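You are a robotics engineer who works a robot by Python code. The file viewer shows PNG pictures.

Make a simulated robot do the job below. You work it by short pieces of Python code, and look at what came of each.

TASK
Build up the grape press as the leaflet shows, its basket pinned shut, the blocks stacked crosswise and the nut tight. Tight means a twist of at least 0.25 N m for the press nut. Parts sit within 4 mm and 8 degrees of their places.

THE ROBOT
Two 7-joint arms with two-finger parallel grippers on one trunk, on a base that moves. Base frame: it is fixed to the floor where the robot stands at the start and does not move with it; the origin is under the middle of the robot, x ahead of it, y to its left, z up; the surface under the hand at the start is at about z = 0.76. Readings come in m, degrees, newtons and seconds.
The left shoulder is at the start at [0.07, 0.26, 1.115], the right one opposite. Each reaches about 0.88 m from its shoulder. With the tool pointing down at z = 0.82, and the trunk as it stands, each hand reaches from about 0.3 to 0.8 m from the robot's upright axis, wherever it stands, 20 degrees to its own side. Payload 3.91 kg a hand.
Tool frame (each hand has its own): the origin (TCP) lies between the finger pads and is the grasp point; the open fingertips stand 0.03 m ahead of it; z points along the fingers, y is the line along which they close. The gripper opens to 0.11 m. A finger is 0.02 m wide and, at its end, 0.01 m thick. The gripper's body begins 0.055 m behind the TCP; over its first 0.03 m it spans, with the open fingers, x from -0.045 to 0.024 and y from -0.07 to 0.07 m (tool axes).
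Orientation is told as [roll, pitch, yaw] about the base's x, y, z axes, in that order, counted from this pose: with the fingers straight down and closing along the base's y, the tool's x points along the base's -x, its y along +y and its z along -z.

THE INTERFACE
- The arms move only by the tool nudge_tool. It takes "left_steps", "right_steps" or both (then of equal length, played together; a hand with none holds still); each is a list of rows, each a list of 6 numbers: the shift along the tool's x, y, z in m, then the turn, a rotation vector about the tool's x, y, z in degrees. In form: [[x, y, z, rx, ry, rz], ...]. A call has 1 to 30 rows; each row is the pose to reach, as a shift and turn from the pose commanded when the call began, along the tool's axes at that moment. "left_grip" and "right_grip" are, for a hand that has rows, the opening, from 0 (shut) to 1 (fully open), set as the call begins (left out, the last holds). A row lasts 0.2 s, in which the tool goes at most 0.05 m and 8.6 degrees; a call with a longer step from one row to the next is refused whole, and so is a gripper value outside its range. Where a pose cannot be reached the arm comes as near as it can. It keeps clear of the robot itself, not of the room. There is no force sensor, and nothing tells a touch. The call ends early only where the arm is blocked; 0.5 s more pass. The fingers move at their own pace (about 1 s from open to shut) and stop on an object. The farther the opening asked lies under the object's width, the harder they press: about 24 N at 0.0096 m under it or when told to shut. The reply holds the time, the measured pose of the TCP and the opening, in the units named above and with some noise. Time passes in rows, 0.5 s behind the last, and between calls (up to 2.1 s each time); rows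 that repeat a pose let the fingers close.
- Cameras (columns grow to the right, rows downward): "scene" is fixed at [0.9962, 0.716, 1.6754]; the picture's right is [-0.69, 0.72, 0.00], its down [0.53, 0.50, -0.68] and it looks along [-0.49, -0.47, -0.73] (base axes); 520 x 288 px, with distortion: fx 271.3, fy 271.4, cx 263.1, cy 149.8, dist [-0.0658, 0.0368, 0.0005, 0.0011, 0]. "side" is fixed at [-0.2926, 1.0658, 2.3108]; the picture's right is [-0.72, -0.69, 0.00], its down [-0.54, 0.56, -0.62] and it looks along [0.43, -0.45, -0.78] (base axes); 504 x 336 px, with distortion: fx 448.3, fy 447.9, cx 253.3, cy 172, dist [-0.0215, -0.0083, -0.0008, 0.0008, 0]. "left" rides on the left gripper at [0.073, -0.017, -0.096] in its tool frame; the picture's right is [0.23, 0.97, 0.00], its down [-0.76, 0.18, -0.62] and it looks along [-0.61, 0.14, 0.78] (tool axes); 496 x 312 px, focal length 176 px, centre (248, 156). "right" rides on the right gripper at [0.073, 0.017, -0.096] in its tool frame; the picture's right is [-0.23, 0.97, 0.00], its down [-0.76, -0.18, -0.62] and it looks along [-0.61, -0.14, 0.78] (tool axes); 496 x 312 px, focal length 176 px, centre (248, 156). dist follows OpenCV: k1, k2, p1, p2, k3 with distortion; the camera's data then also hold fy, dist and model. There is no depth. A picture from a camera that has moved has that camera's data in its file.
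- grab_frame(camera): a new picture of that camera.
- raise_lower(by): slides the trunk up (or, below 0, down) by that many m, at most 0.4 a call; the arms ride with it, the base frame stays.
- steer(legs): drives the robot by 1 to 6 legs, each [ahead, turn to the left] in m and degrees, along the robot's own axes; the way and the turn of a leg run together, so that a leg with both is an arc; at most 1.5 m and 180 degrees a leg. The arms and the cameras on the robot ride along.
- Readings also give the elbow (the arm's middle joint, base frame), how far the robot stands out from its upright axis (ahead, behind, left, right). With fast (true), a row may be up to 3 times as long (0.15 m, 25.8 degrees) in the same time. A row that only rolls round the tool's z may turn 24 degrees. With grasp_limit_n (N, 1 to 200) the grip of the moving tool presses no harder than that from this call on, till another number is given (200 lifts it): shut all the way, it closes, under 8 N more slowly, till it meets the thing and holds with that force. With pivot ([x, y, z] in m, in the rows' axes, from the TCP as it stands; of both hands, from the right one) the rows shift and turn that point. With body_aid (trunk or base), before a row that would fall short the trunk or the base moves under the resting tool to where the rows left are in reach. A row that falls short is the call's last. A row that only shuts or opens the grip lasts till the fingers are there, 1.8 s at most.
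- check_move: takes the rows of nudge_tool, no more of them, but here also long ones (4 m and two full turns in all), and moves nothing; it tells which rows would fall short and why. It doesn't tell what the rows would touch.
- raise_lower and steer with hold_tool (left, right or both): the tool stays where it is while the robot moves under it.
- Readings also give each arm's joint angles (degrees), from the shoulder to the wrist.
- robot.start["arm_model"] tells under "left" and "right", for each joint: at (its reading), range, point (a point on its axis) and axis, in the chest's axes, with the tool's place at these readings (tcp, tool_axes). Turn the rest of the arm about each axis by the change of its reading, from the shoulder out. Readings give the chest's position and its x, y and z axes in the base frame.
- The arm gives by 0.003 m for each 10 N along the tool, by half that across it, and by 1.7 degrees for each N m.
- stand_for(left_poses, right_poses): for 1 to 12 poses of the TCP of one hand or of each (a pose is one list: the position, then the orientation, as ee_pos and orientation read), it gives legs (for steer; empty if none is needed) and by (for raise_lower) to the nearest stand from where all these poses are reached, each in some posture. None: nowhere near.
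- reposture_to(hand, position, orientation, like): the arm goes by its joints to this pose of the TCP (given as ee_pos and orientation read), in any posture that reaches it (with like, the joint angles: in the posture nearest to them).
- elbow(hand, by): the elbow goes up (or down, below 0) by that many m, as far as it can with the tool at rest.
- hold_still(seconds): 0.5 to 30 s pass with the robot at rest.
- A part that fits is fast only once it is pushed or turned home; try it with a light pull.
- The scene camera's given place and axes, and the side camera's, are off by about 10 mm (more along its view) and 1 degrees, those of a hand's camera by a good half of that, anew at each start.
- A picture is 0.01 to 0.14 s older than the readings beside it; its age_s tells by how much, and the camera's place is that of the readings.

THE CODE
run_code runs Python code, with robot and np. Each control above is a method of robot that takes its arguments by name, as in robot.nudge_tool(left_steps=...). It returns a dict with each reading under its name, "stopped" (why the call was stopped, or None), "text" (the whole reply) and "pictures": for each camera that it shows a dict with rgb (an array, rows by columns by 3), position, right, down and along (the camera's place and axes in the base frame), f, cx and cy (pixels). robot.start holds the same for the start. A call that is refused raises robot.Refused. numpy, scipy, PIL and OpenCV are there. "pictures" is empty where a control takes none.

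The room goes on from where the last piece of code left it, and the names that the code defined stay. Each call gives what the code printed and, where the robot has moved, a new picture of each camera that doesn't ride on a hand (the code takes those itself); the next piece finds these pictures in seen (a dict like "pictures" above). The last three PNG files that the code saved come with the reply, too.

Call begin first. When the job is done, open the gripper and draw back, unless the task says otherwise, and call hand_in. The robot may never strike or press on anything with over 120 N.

Request:
begin()

```text
The code runs in /workdir/runs/start0.
t: 0.0
left_ee_pos: [0.5519, 0.3095, 1.1155]
left_orientation: [-0.1, 0.0, 0.0]
left_gripper_width: 0.1102
left_joint angles: [137.3, 26.0, -128.5, 82.5, -83.6, 42.6, 134.2]
left_elbow: [0.3238, 0.4032, 1.3611]
right_ee_pos: [0.429, -0.1568, 1.2049]
right_orientation: [0.0, 0.0, 0.0]
right_gripper_width: 0.11
right_joint angles: [149.8, 18.0, -110.9, 99.2, -83.6, 55.4, 163.4]
right_elbow: [0.2672, -0.3505, 1.4312]
trunk travel left (down, up): [-0.625, 0.315]
robot x, y, heading: [-0.0008, 0.0013, -0.0]
stands out: [0.606, 0.284, 0.489, 0.419]
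chest position: [0.0006, 0.0003, 1.1153]
chest axes: [[1.0, 0.0, -0.0002], [0.0, 1.0, -0.0001], [0.0002, 0.0001, 1.0]]
at 0 s; pictures: scene, side
```

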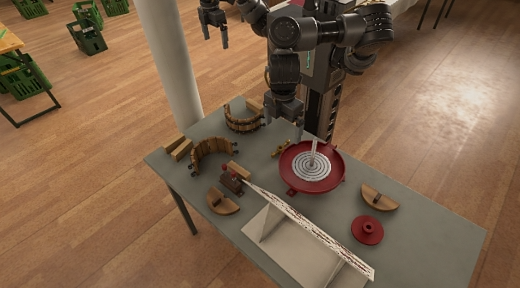

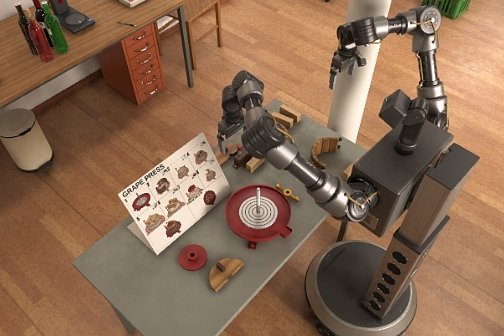

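```python
import json
from PIL import Image
print(robot.start.keys())
print(robot.start['arm_model'])
def save(p,name,s=1):
    im=Image.fromarray(p['rgb'])
    if s!=1: im=im.resize((int(im.width*s),int(im.height*s)),Image.LANCZOS)
    im.save(name)
for c in ['left','right']:
    r=robot.grab_frame(camera=c)
    print(r['text'])
    p=r['pictures'][c]
    print({k:v for k,v in p.items() if k!='rgb'})
    save(p,c+'.png',2)
save(robot.start['pictures']['side'],'side.png',3)
```

```text
dict_keys(['stopped', 'text', 't', 'left_ee_pos', 'left_orientation', 'left_gripper_width', 'left_joint angles', 'left_elbow', 'right_ee_pos', 'right_orientation', 'right_gripper_width', 'right_joint angles', 'right_elbow', 'trunk travel left (down, up)', 'robot x, y, heading', 'stands out', 'chest position', 'chest axes', 'pictures', 'arm_model'])
{'left': {'at': [137.33, 26.05, -128.49, 82.49, -83.65, 42.61, 134.24], 'range': [[-66.0, 170.0], [-23.0, 147.0], [-147.0, 147.0], [2.0, 144.0], [-84.0, 84.0], [-115.0, 115.0], [-172.0, 172.0]], 'point': [[0.0698, 0.1877, 0.0001], [0.0698, 0.2601, 0.0001], [0.1389, 0.3099, 0.0751], [0.3216, 0.4044, 0.2449], [0.5149, 0.2723, 0.247], [0.5515, 0.3099, 0.19], [0.5515, 0.3099, 0.135]], 'axis': [[0.0, -1.0, -0.0001], [-0.7354, 0.0, 0.6777], [-0.6088, -0.4391, -0.6607], [0.3904, 0.5592, -0.7314], [-0.5134, -0.5272, -0.6771], [-0.7163, 0.6977, -0.0002], [-0.0002, 0.0, 1.0]], 'slides': [False, False, False, False, False, False, False], 'tcp': [0.5516, 0.3099, 0.0], 'tool_axes': [[-1.0, 0.0001, -0.0002], [0.0001, 1.0, 0.0], [0.0002, 0.0, -1.0]]}, 'right': {'at': [149.81, 17.97, -110.86, 99.2, -83.65, 55.36, 163.45], 'range': [[-66.0, 170.0], [-23.0, 147.0], [-147.0, 147.0], [2.0, 144.0], [-84.0, 84.0], [-115.0, 115.0], [-172.0, 172.0]], 'point': [[0.0698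, -0.1879, 0.0001], [0.0698, -0.2602, 0.0001], [0.1241, -0.2952, 0.0934], [0.2648, -0.3494, 0.3134], [0.3676, -0.1393, 0.3245], [0.4288, -0.1575, 0.2805], [0.4288, -0.1575, 0.2255]], 'axis': [[0.0, -1.0, -0.0001], [0.8645, 0.0, -0.5027], [0.4781, -0.3085, 0.8223], [-0.7526, 0.3386, 0.5647], [0.5444, -0.1625, 0.823], [0.2849, 0.9586, 0.0008], [0.0006, 0.0007, -1.0]], 'slides': [False, False, False, False, False, False, False], 'tcp': [0.4289, -0.1574, 0.0905], 'tool_axes': [[-1.0, 0.0, -0.0006], [0.0, 1.0, 0.0007], [0.0006, 0.0007, -1.0]]}}
taken
{'position': array([0.4792, 0.2938, 1.2113]), 'right': array([-0.2276,  0.9738,  0.0012]), 'down': array([0.7621, 0.1773, 0.6227]), 'along': array([ 0.6061,  0.1427, -0.7824]), 'f': 176.3, 'cx': 248.0, 'cy': 156.0, 'age_s': 0.041}
taken
{'position': array([ 0.3567, -0.1388,  1.3016]), 'right': array([2.267e-01, 9.739e-01, 2.000e-04]), 'down': array([ 0.7616, -0.1774,  0.6233]), 'along': array([ 0.6071, -0.1412, -0.782 ]), 'f': 176.3, 'cx': 248.0, 'cy': 156.0, 'age_s': 0.03}
at 0 s; pictures: left.png, right.png, side.png
```

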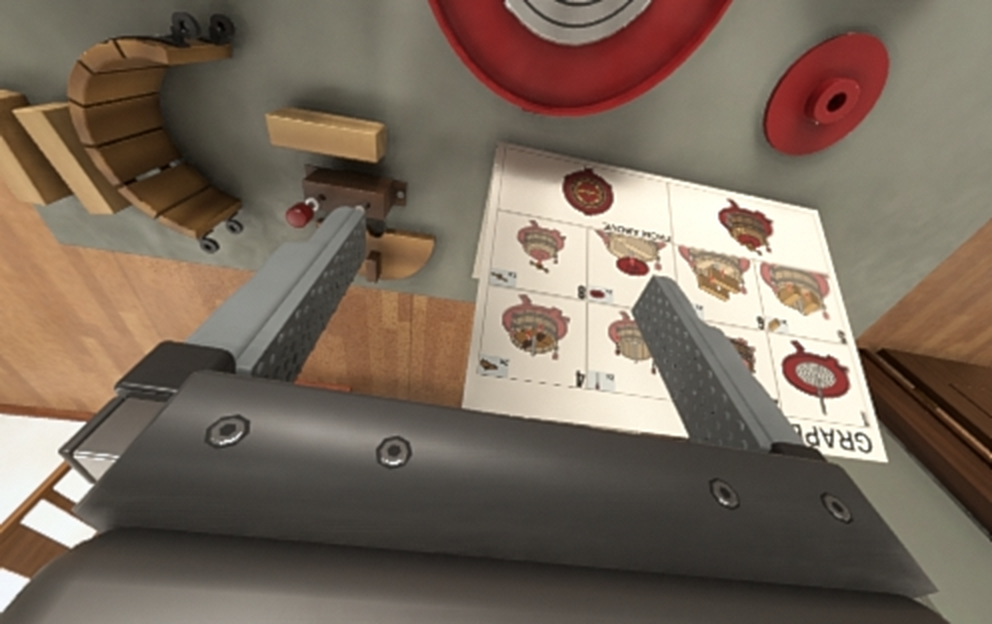

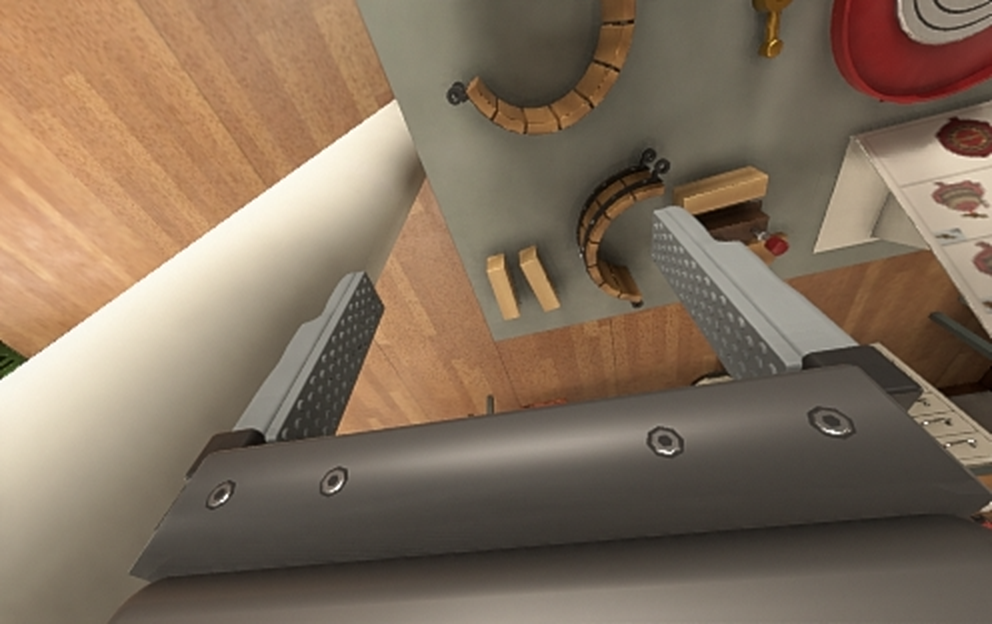

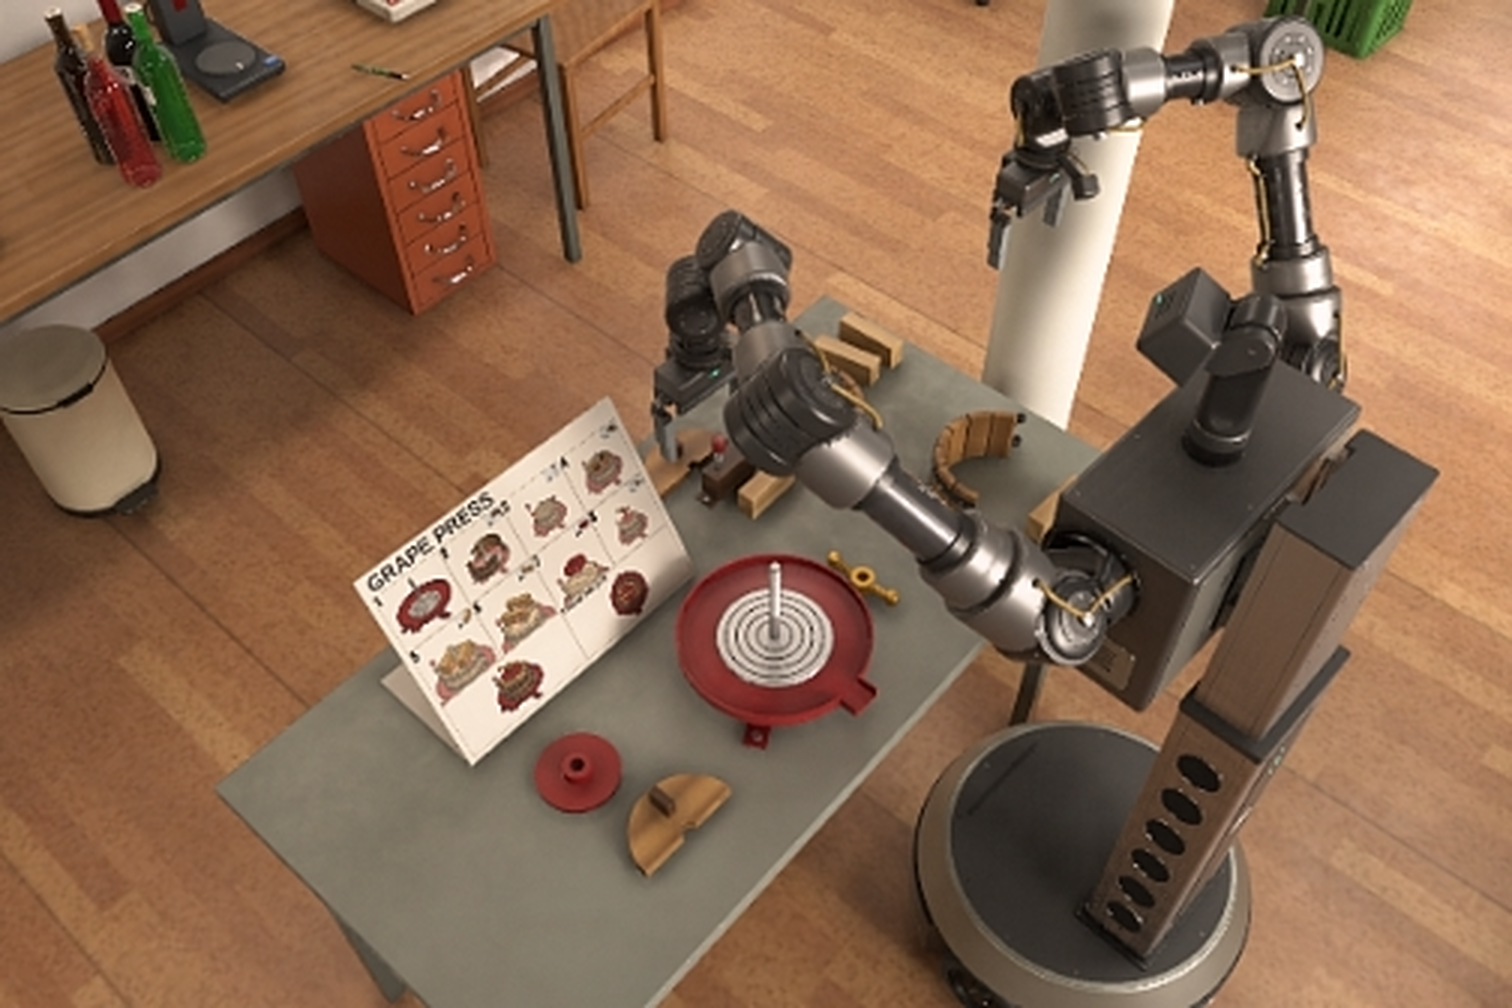

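```python
import cv2, time
from scipy.spatial.transform import Rotation as Rot, Slerp
from scipy.optimize import least_squares
from PIL import ImageDraw
np.set_printoptions(precision=4,suppress=True,linewidth=160)
R0=np.diag([-1.,1,-1])
def ori2R(o): return Rot.from_euler('xyz',o,degrees=True).as_matrix()@R0
def R2ori(R): return Rot.from_matrix(R@R0.T).as_euler('xyz',degrees=True)
last=dict(robot.start)
CMD={h:(np.array(last[h+'_ee_pos'],float),ori2R(last[h+'_orientation'])) for h in ['left','right']}
def upd(r):
    for k,v in r.items():
        if k!='pictures': last[k]=v
def meas(h): return np.array(last[h+'_ee_pos'],float),ori2R(last[h+'_orientation'])
def sync(h): CMD[h]=meas(h)
def status(h):
    print(h,'t',last['t'],'pos',np.array(last[h+'_ee_pos']),'ori',np.array(last[h+'_orientation']),'w',last[h+'_gripper_width'],'q',last[h+'_joint angles'],'err mm',np.round((meas(h)[0]-CMD[h][0])*1000,1),'stop',last['stopped'])
def rows_for(h,poses):
    p0,Rr=CMD[h]
    return [list(map(float,np.r_[Rr.T@(p-p0),Rot.from_matrix(Rr.T@R).as_rotvec(degrees=True)])) for p,R in poses]
def interp(p0,Ra,p1,Rb,step=0.03,astep=6):
    rv=Rot.from_matrix(Ra.T@Rb).as_rotvec()
    n=max(1,int(np.ceil(max(np.linalg.norm(p1-p0)/step,np.degrees(np.linalg.norm(rv))/astep)-1e-6)))
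    return [(p0+(p1-p0)*i/n,Ra@Rot.from_rotvec(rv*i/n).as_matrix()) for i in range(1,n+1)]
def play(h,poses,grip=None,verbose=True,**kw):
    i=0;r=None
    while i<len(poses):
        ch=[]
        for P in poses[i:i+30]:
            if ch and np.degrees(Rot.from_matrix(CMD[h][1].T@P[1]).magnitude())>170: break
            ch.append(P)
        a={h+'_steps':rows_for(h,ch)}
        if grip is not None and i==0: a[h+'_grip']=float(grip)
        a.update(kw)
        r=robot.nudge_tool(**a); upd(r)
        CMD[h]=ch[-1]
        if r['stopped']:
            print('STOPPED',r['stopped']); print(r['text'][:1500]); sync(h); break
        i+=len(ch)
    if verbose: status(h)
    return r
def asR(h,o):
    if o is None: return CMD[h][1]
    o=np.array(o,float)
    return o if o.shape==(3,3) else ori2R(o)
def move(h,p=None,o=None,step=0.03,astep=6,grip=None,hold=0,verbose=True,**kw):
    p=CMD[h][0] if p is None else np.array(p,float)
    poses=interp(*CMD[h],p,asR(h,o),step,astep)
    poses+= [poses[-1]]*hold
    return play(h,poses,grip,verbose,**kw)
def rel(h,d,**kw): return move(h,CMD[h][0]+np.array(d,float),**kw)
def check(h,*pl,step=0.04,astep=8):
    poses=[];cur=CMD[h]
    for p,o in pl:
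        nx=(np.array(p,float),asR(h,o)); poses.append(nx); cur=nx
    r=robot.check_move(**{h+'_steps':rows_for(h,poses)}); print(r['text']); return r
def grip(h,w,n=None,**kw):
    if n is not None: kw['grasp_limit_n']=n
    return play(h,[CMD[h]]*2,grip=min(1,w/0.11),**kw)
PICS={}
def snap(c,name=None,s=2,rot=True):
    r=robot.grab_frame(camera=c); p=dict(r['pictures'][c]); p['cam']=c
    if c in('left','right'): p['tool']=meas(c); p['w']=last[c+'_gripper_width']
    if name:
        PICS[name]=p
        im=Image.fromarray(p['rgb'])
        im=im.resize((int(im.width*s),int(im.height*s)),Image.BICUBIC)
        im.save(name+'.png')
    return p
def KD(p):
    return np.array([[p['f'],0,p['cx']],[0,p.get('fy',p['f']),p['cy']],[0,0,1.]]),np.array(p.get('dist',[0,0,0,0,0]),float)
def camR(p): return np.c_[p['right'],p['down'],p['along']]
def ray(p,uv):
    K,D=KD(p); x=cv2.undistortPoints(np.array([[uv]],float),K,D)[0,0]
    d=camR(p)@np.r_[x,1]; return np.array(p['position']),d/np.linalg.norm(d)
def onz(p,uv,z):
    o,d=ray(p,uv); return o+d*(z-o[2])/d[2]
def proj(p,X):
    X=np.atleast_2d(np.array(X,float)); K,D=KD(p)
    Xc=(X-p['position'])@camR(p)
    return cv2.projectPoints(Xc,np.zeros(3),np.zeros(3),K,D)[0][:,0]
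def tri(obs):
    A=np.zeros((3,3));b=np.zeros(3)
    for p,uv in obs:
        o,d=ray(p,uv);M=np.eye(3)-np.outer(d,d);A+=M;b+=M@o
    X=np.linalg.solve(A,b)
    return X,np.array([proj(p,X)[0]-uv for p,uv in obs]).round(1).tolist()
sc=robot.start['pictures']['scene'];sd=robot.start['pictures']['side']
print({k:v for k,v in sc.items() if k!='rgb'})
L=snap('left')
for n,a,b in [('BL',(472/3,765/3),(820/2,210/2)),('BR',(695/3,570/3),(500/2,145/2)),('TL',(354/3,580/3),(887/2,461/2))]:
    print(n,tri([(sd,a),(L,b)]))
print('TR',tri([(sd,(609/3,398/3)),(sc,(241,180))]))
print('spindle top',tri([(sd,(775/3,566/3)),(sc,(315,139))]))
save(sc,'scene.png',3)
```

```text
{'position': array([0.9962, 0.716 , 1.6754]), 'right': array([-0.6903,  0.7235,  0.    ]), 'down': array([ 0.528 ,  0.5038, -0.6837]), 'along': array([-0.4947, -0.4719, -0.7298]), 'f': 271.3, 'cx': 263.1, 'cy': 149.8, 'fy': 271.4, 'dist': array([-0.0658,  0.0368,  0.0005,  0.0011,  0.    ]), 'model': 'radial', 'age_s': 0.061}
BL (array([0.5488, 0.7299, 0.7793]), [[-2.2, -1.6], [0.7, -4.2]])
BR (array([0.5678, 0.3163, 0.7714]), [[-2.6, -0.9], [-1.5, -5.5]])
TL (array([0.6984, 0.7258, 1.0349]), [[-1.0, -1.7], [1.0, -3.6]])
TR (array([0.6913, 0.3287, 1.0314]), [[-1.0, 1.4], [-1.4, -1.8]])
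spindle top (array([0.3645, 0.3624, 0.9959]), [[-1.8, 2.3], [-1.9, -2.3]])
at 0 s; pictures: scene.png
```

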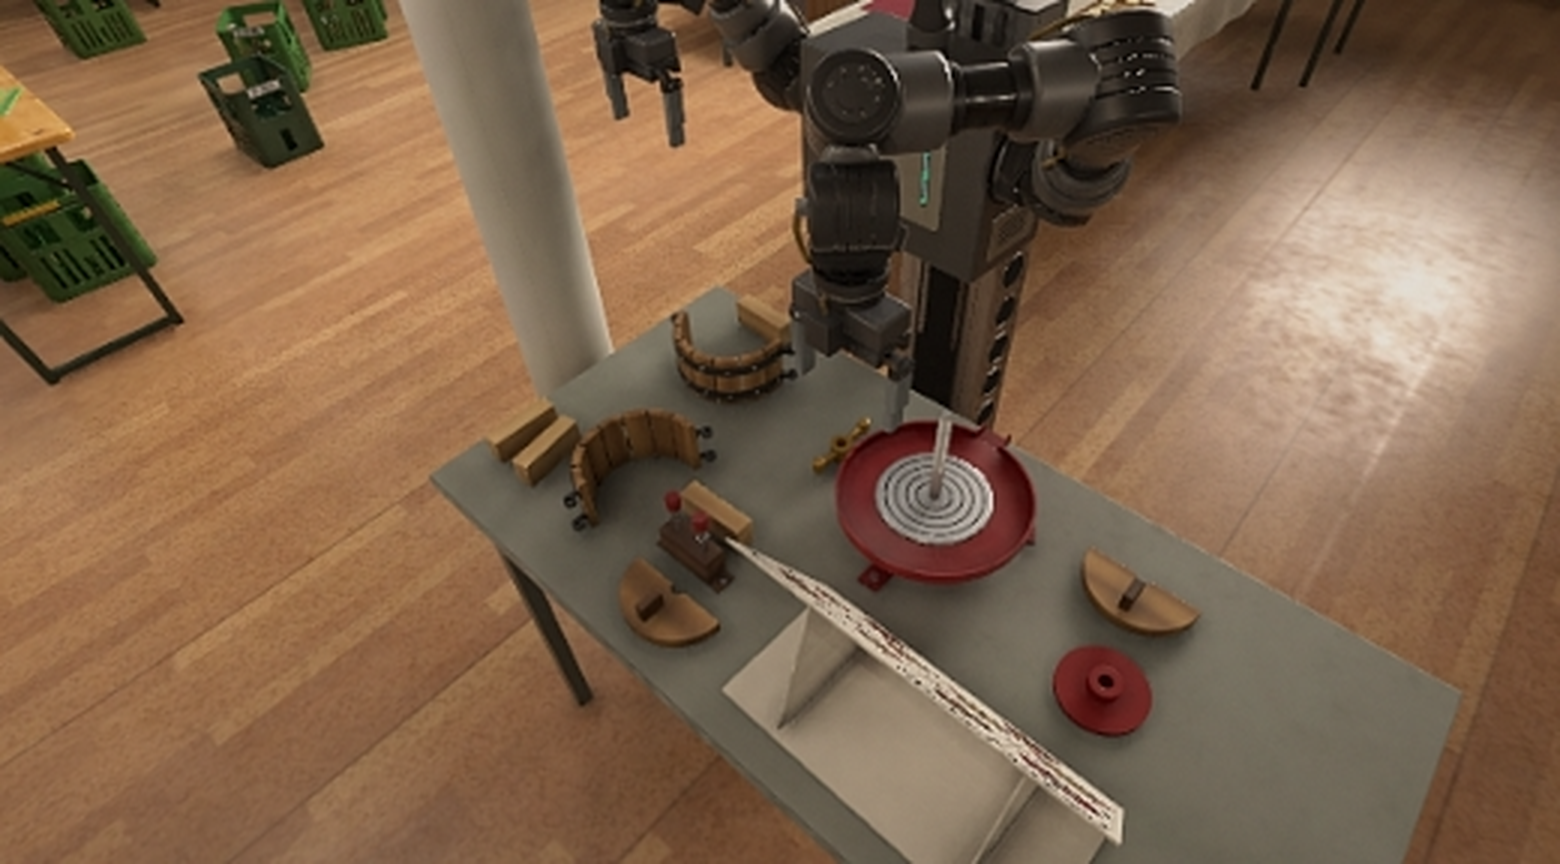

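```python
check('left',([0.54,0.53,1.11],[0,0,0]),([0.55,0.53,1.03],[0,-40,0]))
move('left',[0.54,0.53,1.11],[0,0,0])
move('left',[0.55,0.53,1.03],[0,-40,0])
p=snap('left','lf0')
def rect(p,name,ppm=3600):
    BL=np.array([0.553,0.745,0.765]);ex=np.array([0.0,-1,0]);ey=np.array([0.46,0,0.887])
    W=int(0.44*ppm);H=int(0.33*ppm)
    u,v=np.meshgrid(np.arange(W)/ppm,(H-np.arange(H))/ppm)
    X=BL+u[...,None]*ex+v[...,None]*ey
    Xc=(X-p['position'])@camR(p)
    mx=(p['f']*Xc[...,0]/Xc[...,2]+p['cx']).astype(np.float32);my=(p['f']*Xc[...,1]/Xc[...,2]+p['cy']).astype(np.float32)
    im=cv2.remap(p['rgb'],mx,my,cv2.INTER_CUBIC)
    if name: Image.fromarray(im).save(name)
    return im
rect(p,'rect.png');
```

```text
left hand would fall short: row 1 (row 1: joint 3, 5 at its end (1 is at the shoulder); short by 0.062 m and 0.0 degrees; another posture of the arm reaches the last pose; with body_aid the robot looks for a place from which the rows are in reach)
left t 1.8 pos [0.5411 0.4691 1.1103] ori [ 0.1 -0.4  0. ] w 0.1102 q [141.8, 33.9, -147.6, 73.0, -82.6, 44.9, 110.5] err mm [  1.1 -60.9   0.3] stop None
left t 3.8 pos [0.5529 0.4681 1.0303] ori [  0.  -40.1   0.1] w 0.1102 q [137.0, 68.7, -125.4, 113.9, -62.3, -9.1, 132.2] err mm [  2.9 -61.9   0.3] stop None
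at 4 s; pictures: scene, side, lf0.png, rect.png
```

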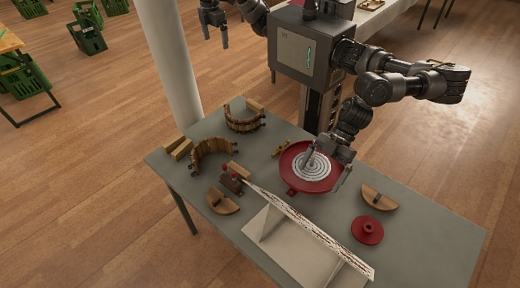

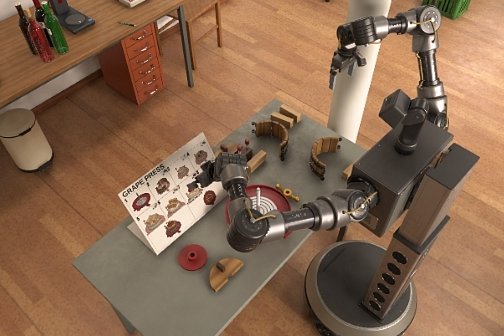

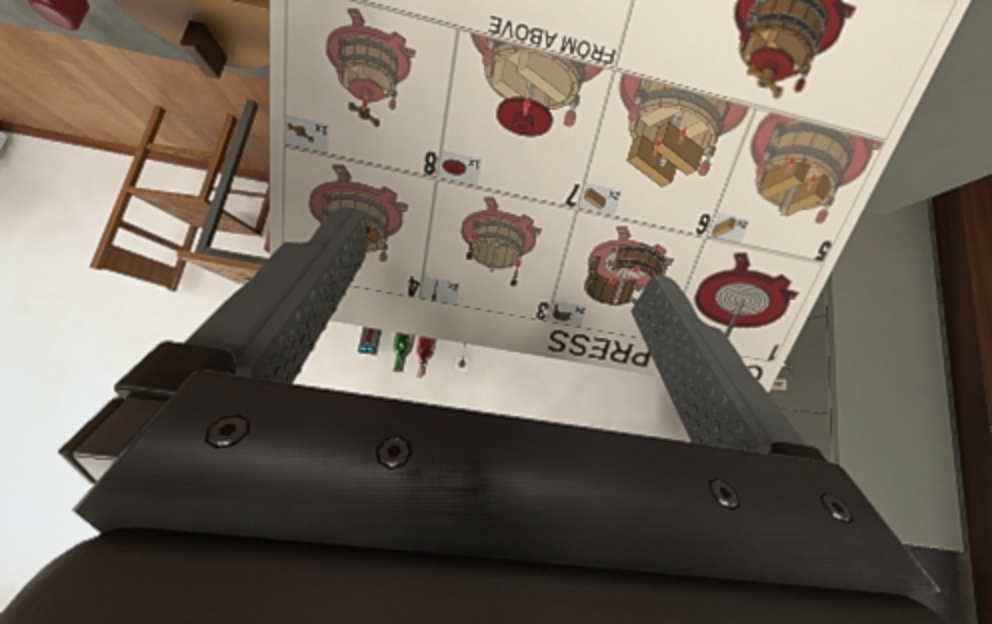

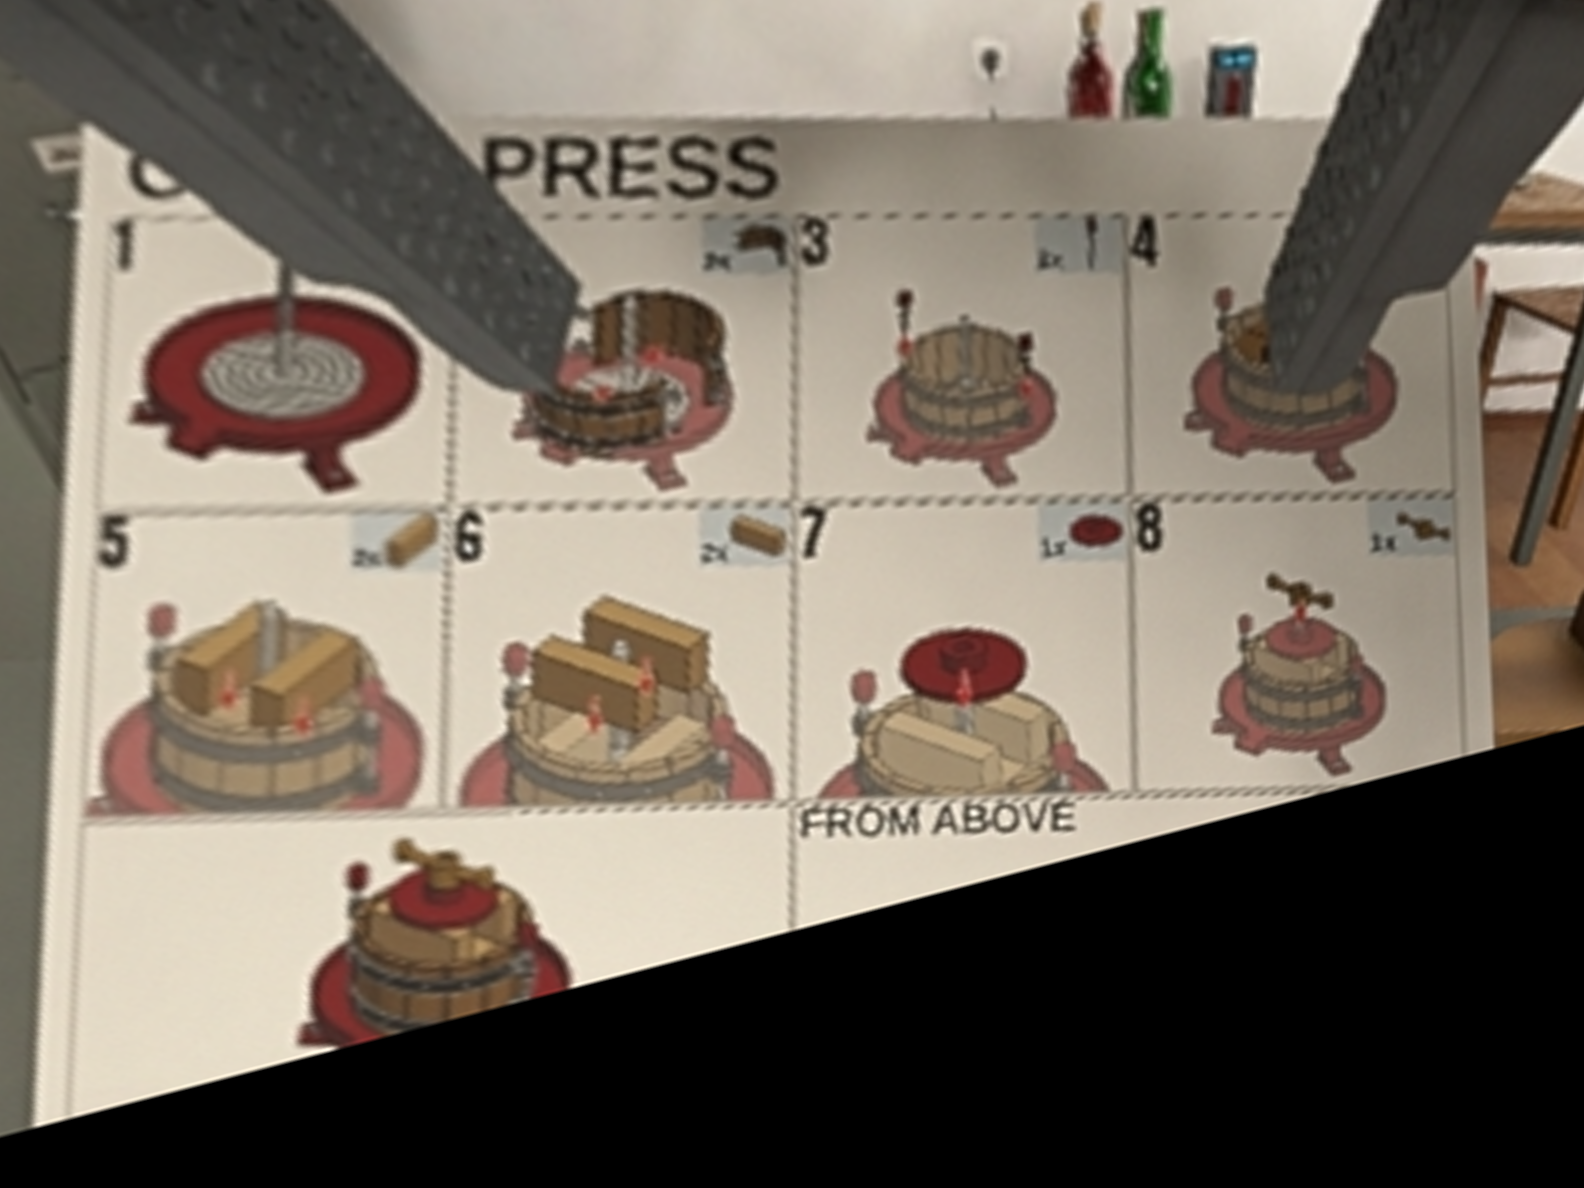

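```python
sync('left')
r=check('left',([0.56,0.47,0.97],[0,-35,0]))
print({k:v for k,v in r.items() if k!='text'})
def play(h,poses,grip=None,verbose=True,chk=True,**kw):
    i=0;r=None
    while i<len(poses):
        ch=[]
        for P in poses[i:i+30]:
            if ch and np.degrees(Rot.from_matrix(CMD[h][1].T@P[1]).magnitude())>170: break
            ch.append(P)
        a={h+'_steps':rows_for(h,ch)}
        if chk:
            c=robot.check_move(**a)
            if 'would fall short' in c['text']:
                raise RuntimeError('CHECK: '+c['text'])
        if grip is not None and i==0: a[h+'_grip']=float(grip)
        a.update(kw)
        r=robot.nudge_tool(**a); upd(r)
        CMD[h]=ch[-1]
        if r['stopped'] or 'short' in r['text']:
            print('STOPPED',r['stopped']); print(r['text'][:700]); sync(h); raise RuntimeError('stopped')
        i+=len(ch)
    if verbose: status(h)
    return r
r=move('left',[0.56,0.47,0.97],[0,-35,0])
print(r['text'])
p=snap('left');rect(p,'rect.png');
```

```text
every row is in reach
{'stopped': None, 'every row is in reach': '', 'pictures': {}}
left t 5.0 pos [0.5613 0.4691 0.9703] ori [  0.2 -35.1   0.1] w 0.1102 q [126.8, 67.7, -123.4, 110.7, -59.6, -10.3, 130.0] err mm [ 1.3 -0.9  0.3] stop None
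t: 5.0
left_ee_pos: [0.5613, 0.4691, 0.9703]
left_orientation: [0.2, -35.1, 0.1]
left_gripper_width: 0.1102
left_joint angles: [126.8, 67.7, -123.4, 110.7, -59.6, -10.3, 130.0]
left_elbow: [0.2132, 0.6012, 1.1997]
right_ee_pos: [0.4289, -0.1567, 1.2049]
right_orientation: [0.0, 0.0, 0.0]
right_gripper_width: 0.11
right_joint angles: [150.0, 17.8, -111.1, 98.8, -83.9, 55.6, 163.0]
right_elbow: [0.2661, -0.3465, 1.4295]
left joints allow a turn about the tool's z of: [300.0, -40.0]
trunk travel left (down, up): [-0.625, 0.315]
robot x, y, heading: [-0.0008, 0.0013, -0.0]
stands out: [0.586, 0.284, 0.679, 0.418]
chest position: [-0.0004, 0.0004, 1.1132]
chest axes: [[1.0, 0.0, 0.0002], [0.0, 1.0, -0.0001], [-0.0002, 0.0001, 1.0]]
at 5 s; pictures: scene, side, rect.png
```

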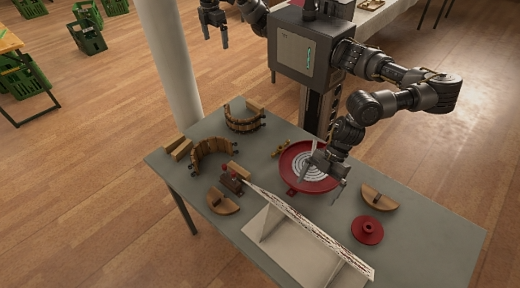

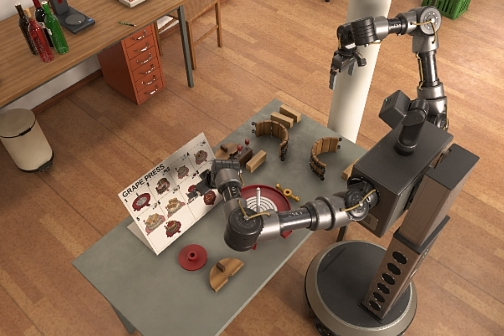

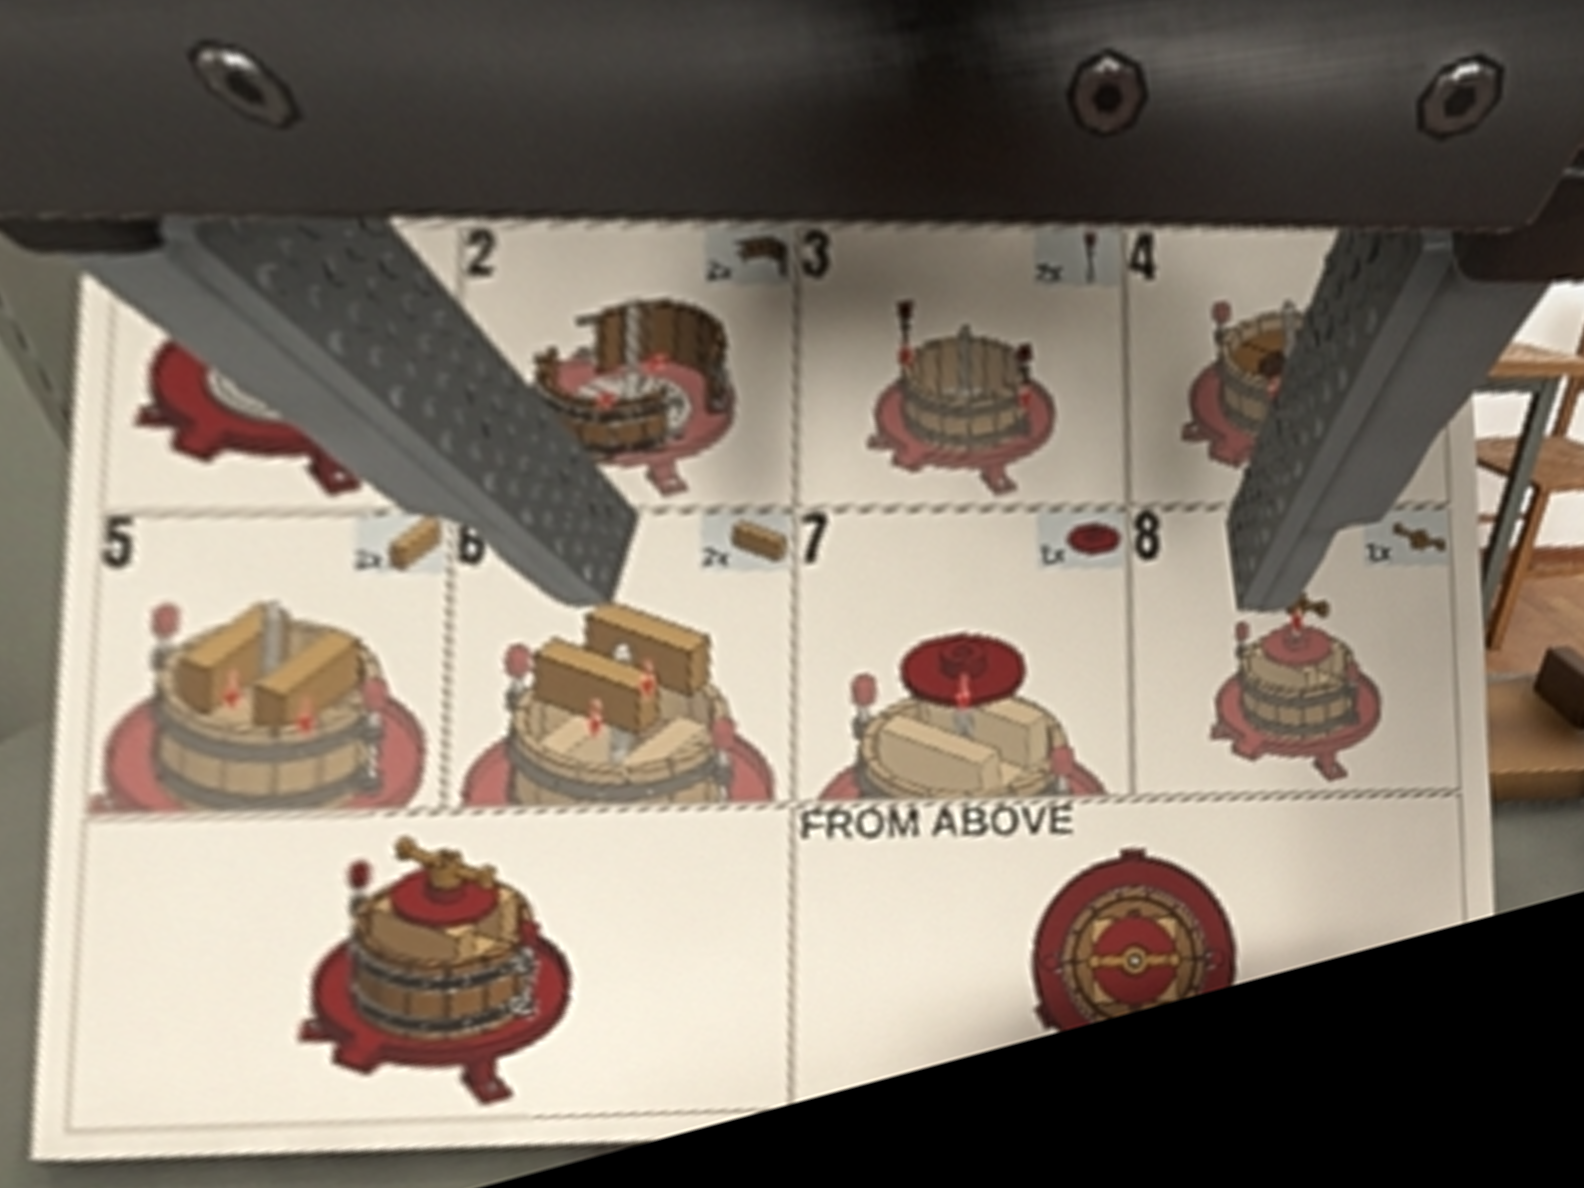

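```python
def rect2(p,box,ppm=9000):
    BL=np.array([0.553,0.745,0.765]);ex=np.array([0.0,-1,0]);ey=np.array([0.46,0,0.887])
    u0,v0,u1,v1=box[0]/3600,(1188-box[3])/3600,box[2]/3600,(1188-box[1])/3600
    u,v=np.meshgrid(np.arange(u0,u1,1/ppm),np.arange(v1,v0,-1/ppm))
    X=BL+u[...,None]*ex+v[...,None]*ey
    Xc=(X-p['position'])@camR(p)
    mx=(p['f']*Xc[...,0]/Xc[...,2]+p['cx']).astype(np.float32);my=(p['f']*Xc[...,1]/Xc[...,2]+p['cy']).astype(np.float32)
    return cv2.remap(p['rgb'],mx,my,cv2.INTER_LANCZOS4)
def avg(c,n=4):
    ps=[snap(c) for i in range(n)]
    p=ps[-1];p['rgb']=np.mean([q['rgb'].astype(float) for q in ps],0).round().astype(np.uint8);return p
move('left',[0.545,0.45,0.93],[0,-35,0])
p=avg('left');Image.fromarray(rect2(p,(900,780,1400,1150))).save('a.png')
move('left',[0.57,0.45,1.04],[0,-45,0])
move('left',[0.62,0.42,1.045],[0,-58,0])
p=avg('left');Image.fromarray(rect2(p,(780,200,1480,520),8000)).save('b.png')
move('left',[0.62,0.60,1.045],[0,-58,0])
p=avg('left');Image.fromarray(rect2(p,(80,200,820,520),7600)).save('c.png')
```

```text
left t 5.7 pos [0.5469 0.4493 0.9266] ori [  0.2 -35.1   0.1] w 0.1102 q [121.5, 68.2, -123.8, 116.0, -56.2, -16.9, 133.1] err mm [ 1.9 -0.7 -3.4] stop None
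left t 7.0 pos [0.5707 0.4494 1.0404] ori [  0.2 -45.1   0. ] w 0.1102 q [130.5, 68.2, -117.5, 115.1, -61.5, -14.6, 133.5] err mm [ 0.7 -0.6  0.4] stop None
left t 8.1 pos [0.6194 0.4195 1.0455] ori [  0.4 -58.   -0.2] w 0.1102 q [124.2, 65.2, -118.3, 114.9, -46.0, -28.4, 130.7] err mm [-0.6 -0.5  0.5] stop None
left t 9.9 pos [0.6201 0.5983 1.0461] ori [  0.3 -58.   -0.3] w 0.1102 q [123.6, 78.5, -116.4, 91.8, -39.7, -6.2, 101.5] err mm [ 0.1 -1.7  1.1] stop None
at 10 s; pictures: scene, side, a.png, b.png, c.png
```

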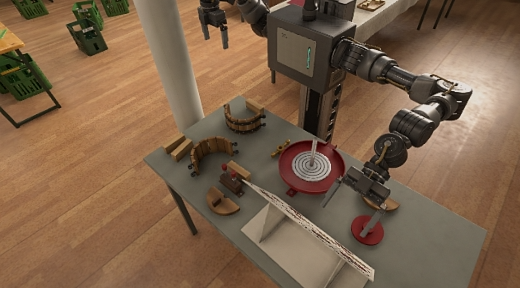

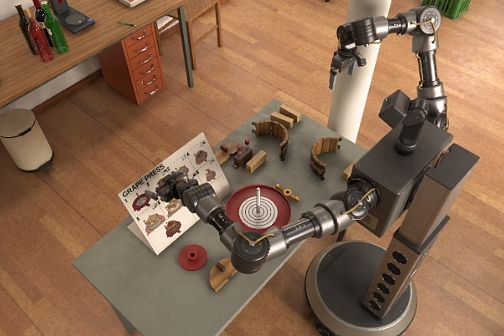

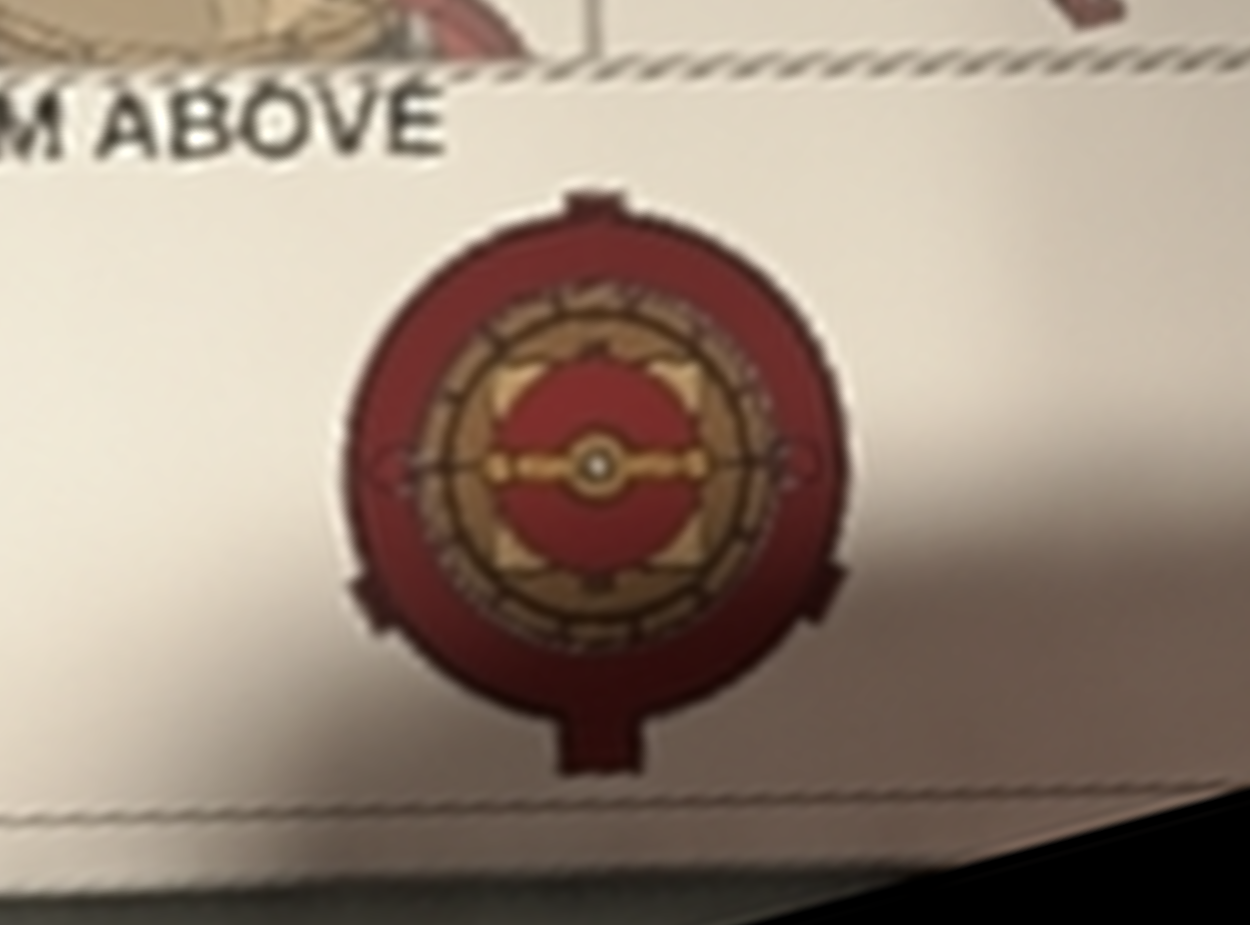

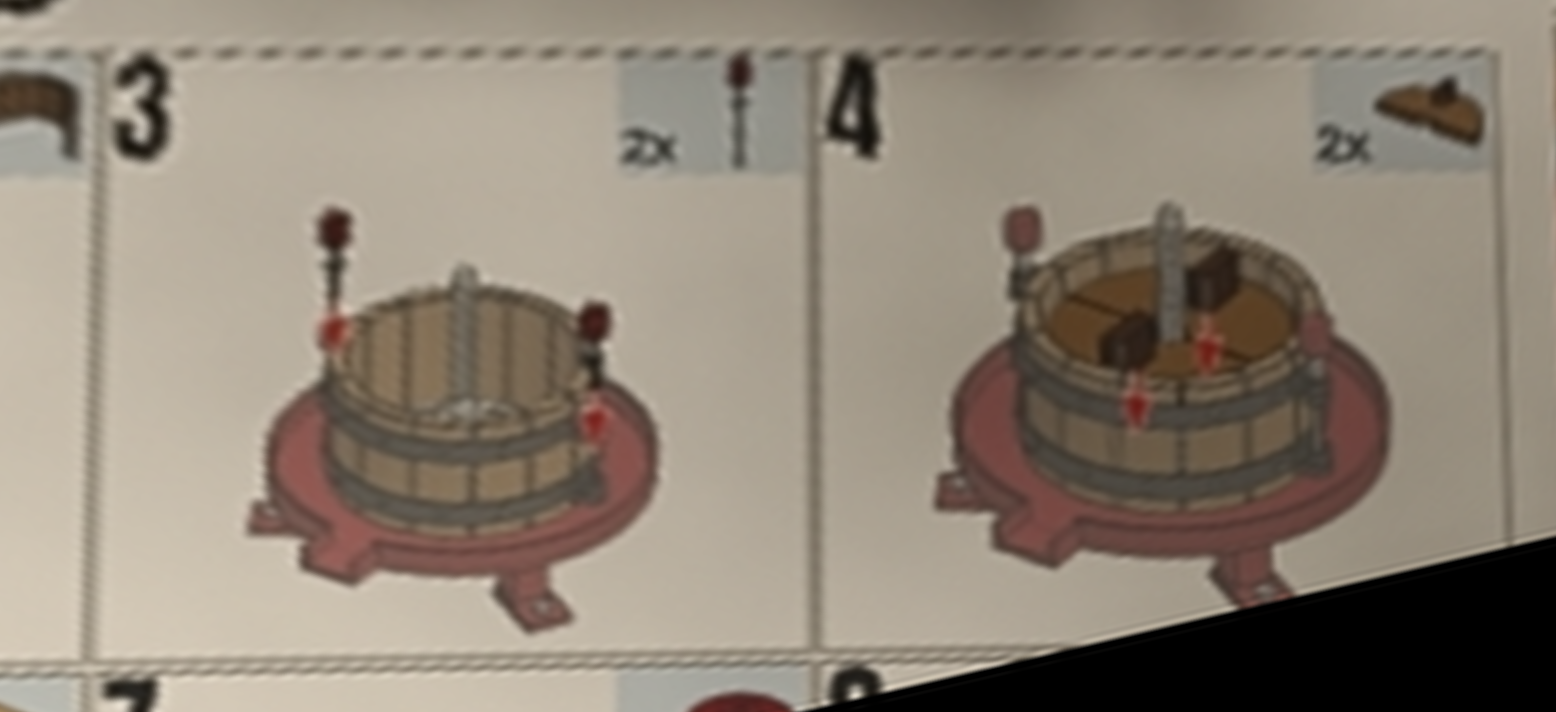

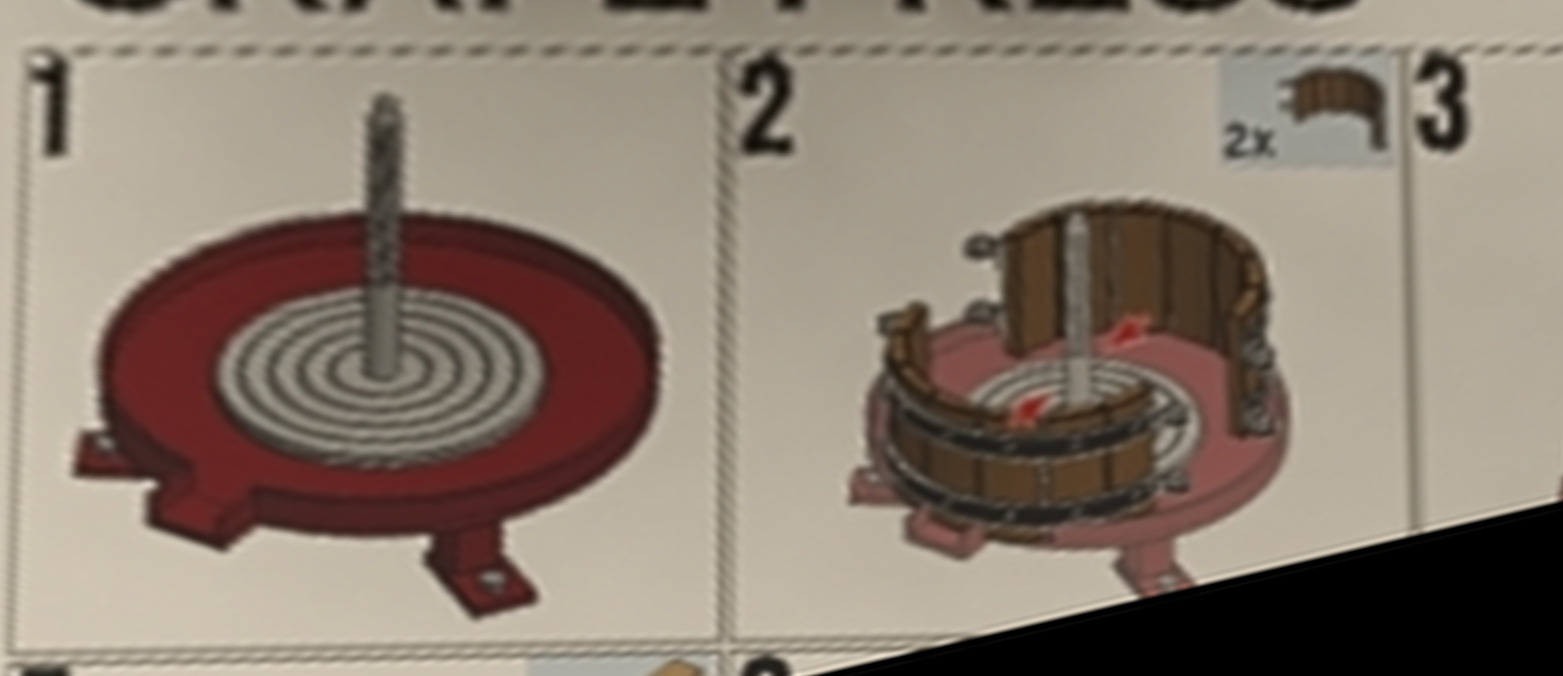

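```python
move('left',[0.585,0.61,0.975],[0,-55,0])
p=avg('left');Image.fromarray(rect2(p,(80,500,820,820),7600)).save('a.png')
move('left',[0.585,0.47,0.985],[0,-52,0])
p=avg('left');Image.fromarray(rect2(p,(780,500,1480,820),7600)).save('b.png')
move('left',[0.565,0.60,0.97],[0,-45,0])
move('left',[0.55,0.61,0.93],[0,-38,0])
p=avg('left');Image.fromarray(rect2(p,(200,800,700,1140),9000)).save('c.png')
```

```text
left t 11.2 pos [0.5845 0.6097 0.9747] ori [  0.2 -55.3  -0.4] w 0.1102 q [117.0, 84.5, -117.6, 96.1, -34.5, -7.5, 98.0] err mm [-0.5 -0.3 -0.3] stop None
left t 12.7 pos [0.5843 0.4703 0.9841] ori [ -0.1 -52.2   0.3] w 0.1102 q [120.5, 74.1, -119.9, 114.9, -43.7, -24.7, 121.9] err mm [-0.7  0.3 -0.9] stop None
left t 14.4 pos [0.5657 0.5998 0.9706] ori [  0.  -45.2  -0.2] w 0.1102 q [120.2, 82.3, -116.3, 96.3, -49.1, -6.0, 102.1] err mm [ 0.7 -0.2  0.6] stop None
left t 15.2 pos [0.5505 0.609  0.9302] ori [  0.  -38.2  -0.3] w 0.1102 q [119.4, 80.9, -120.4, 93.4, -51.0, -3.3, 101.4] err mm [ 0.5 -1.   0.2] stop None
at 15 s; pictures: scene, side, a.png, b.png, c.png
```

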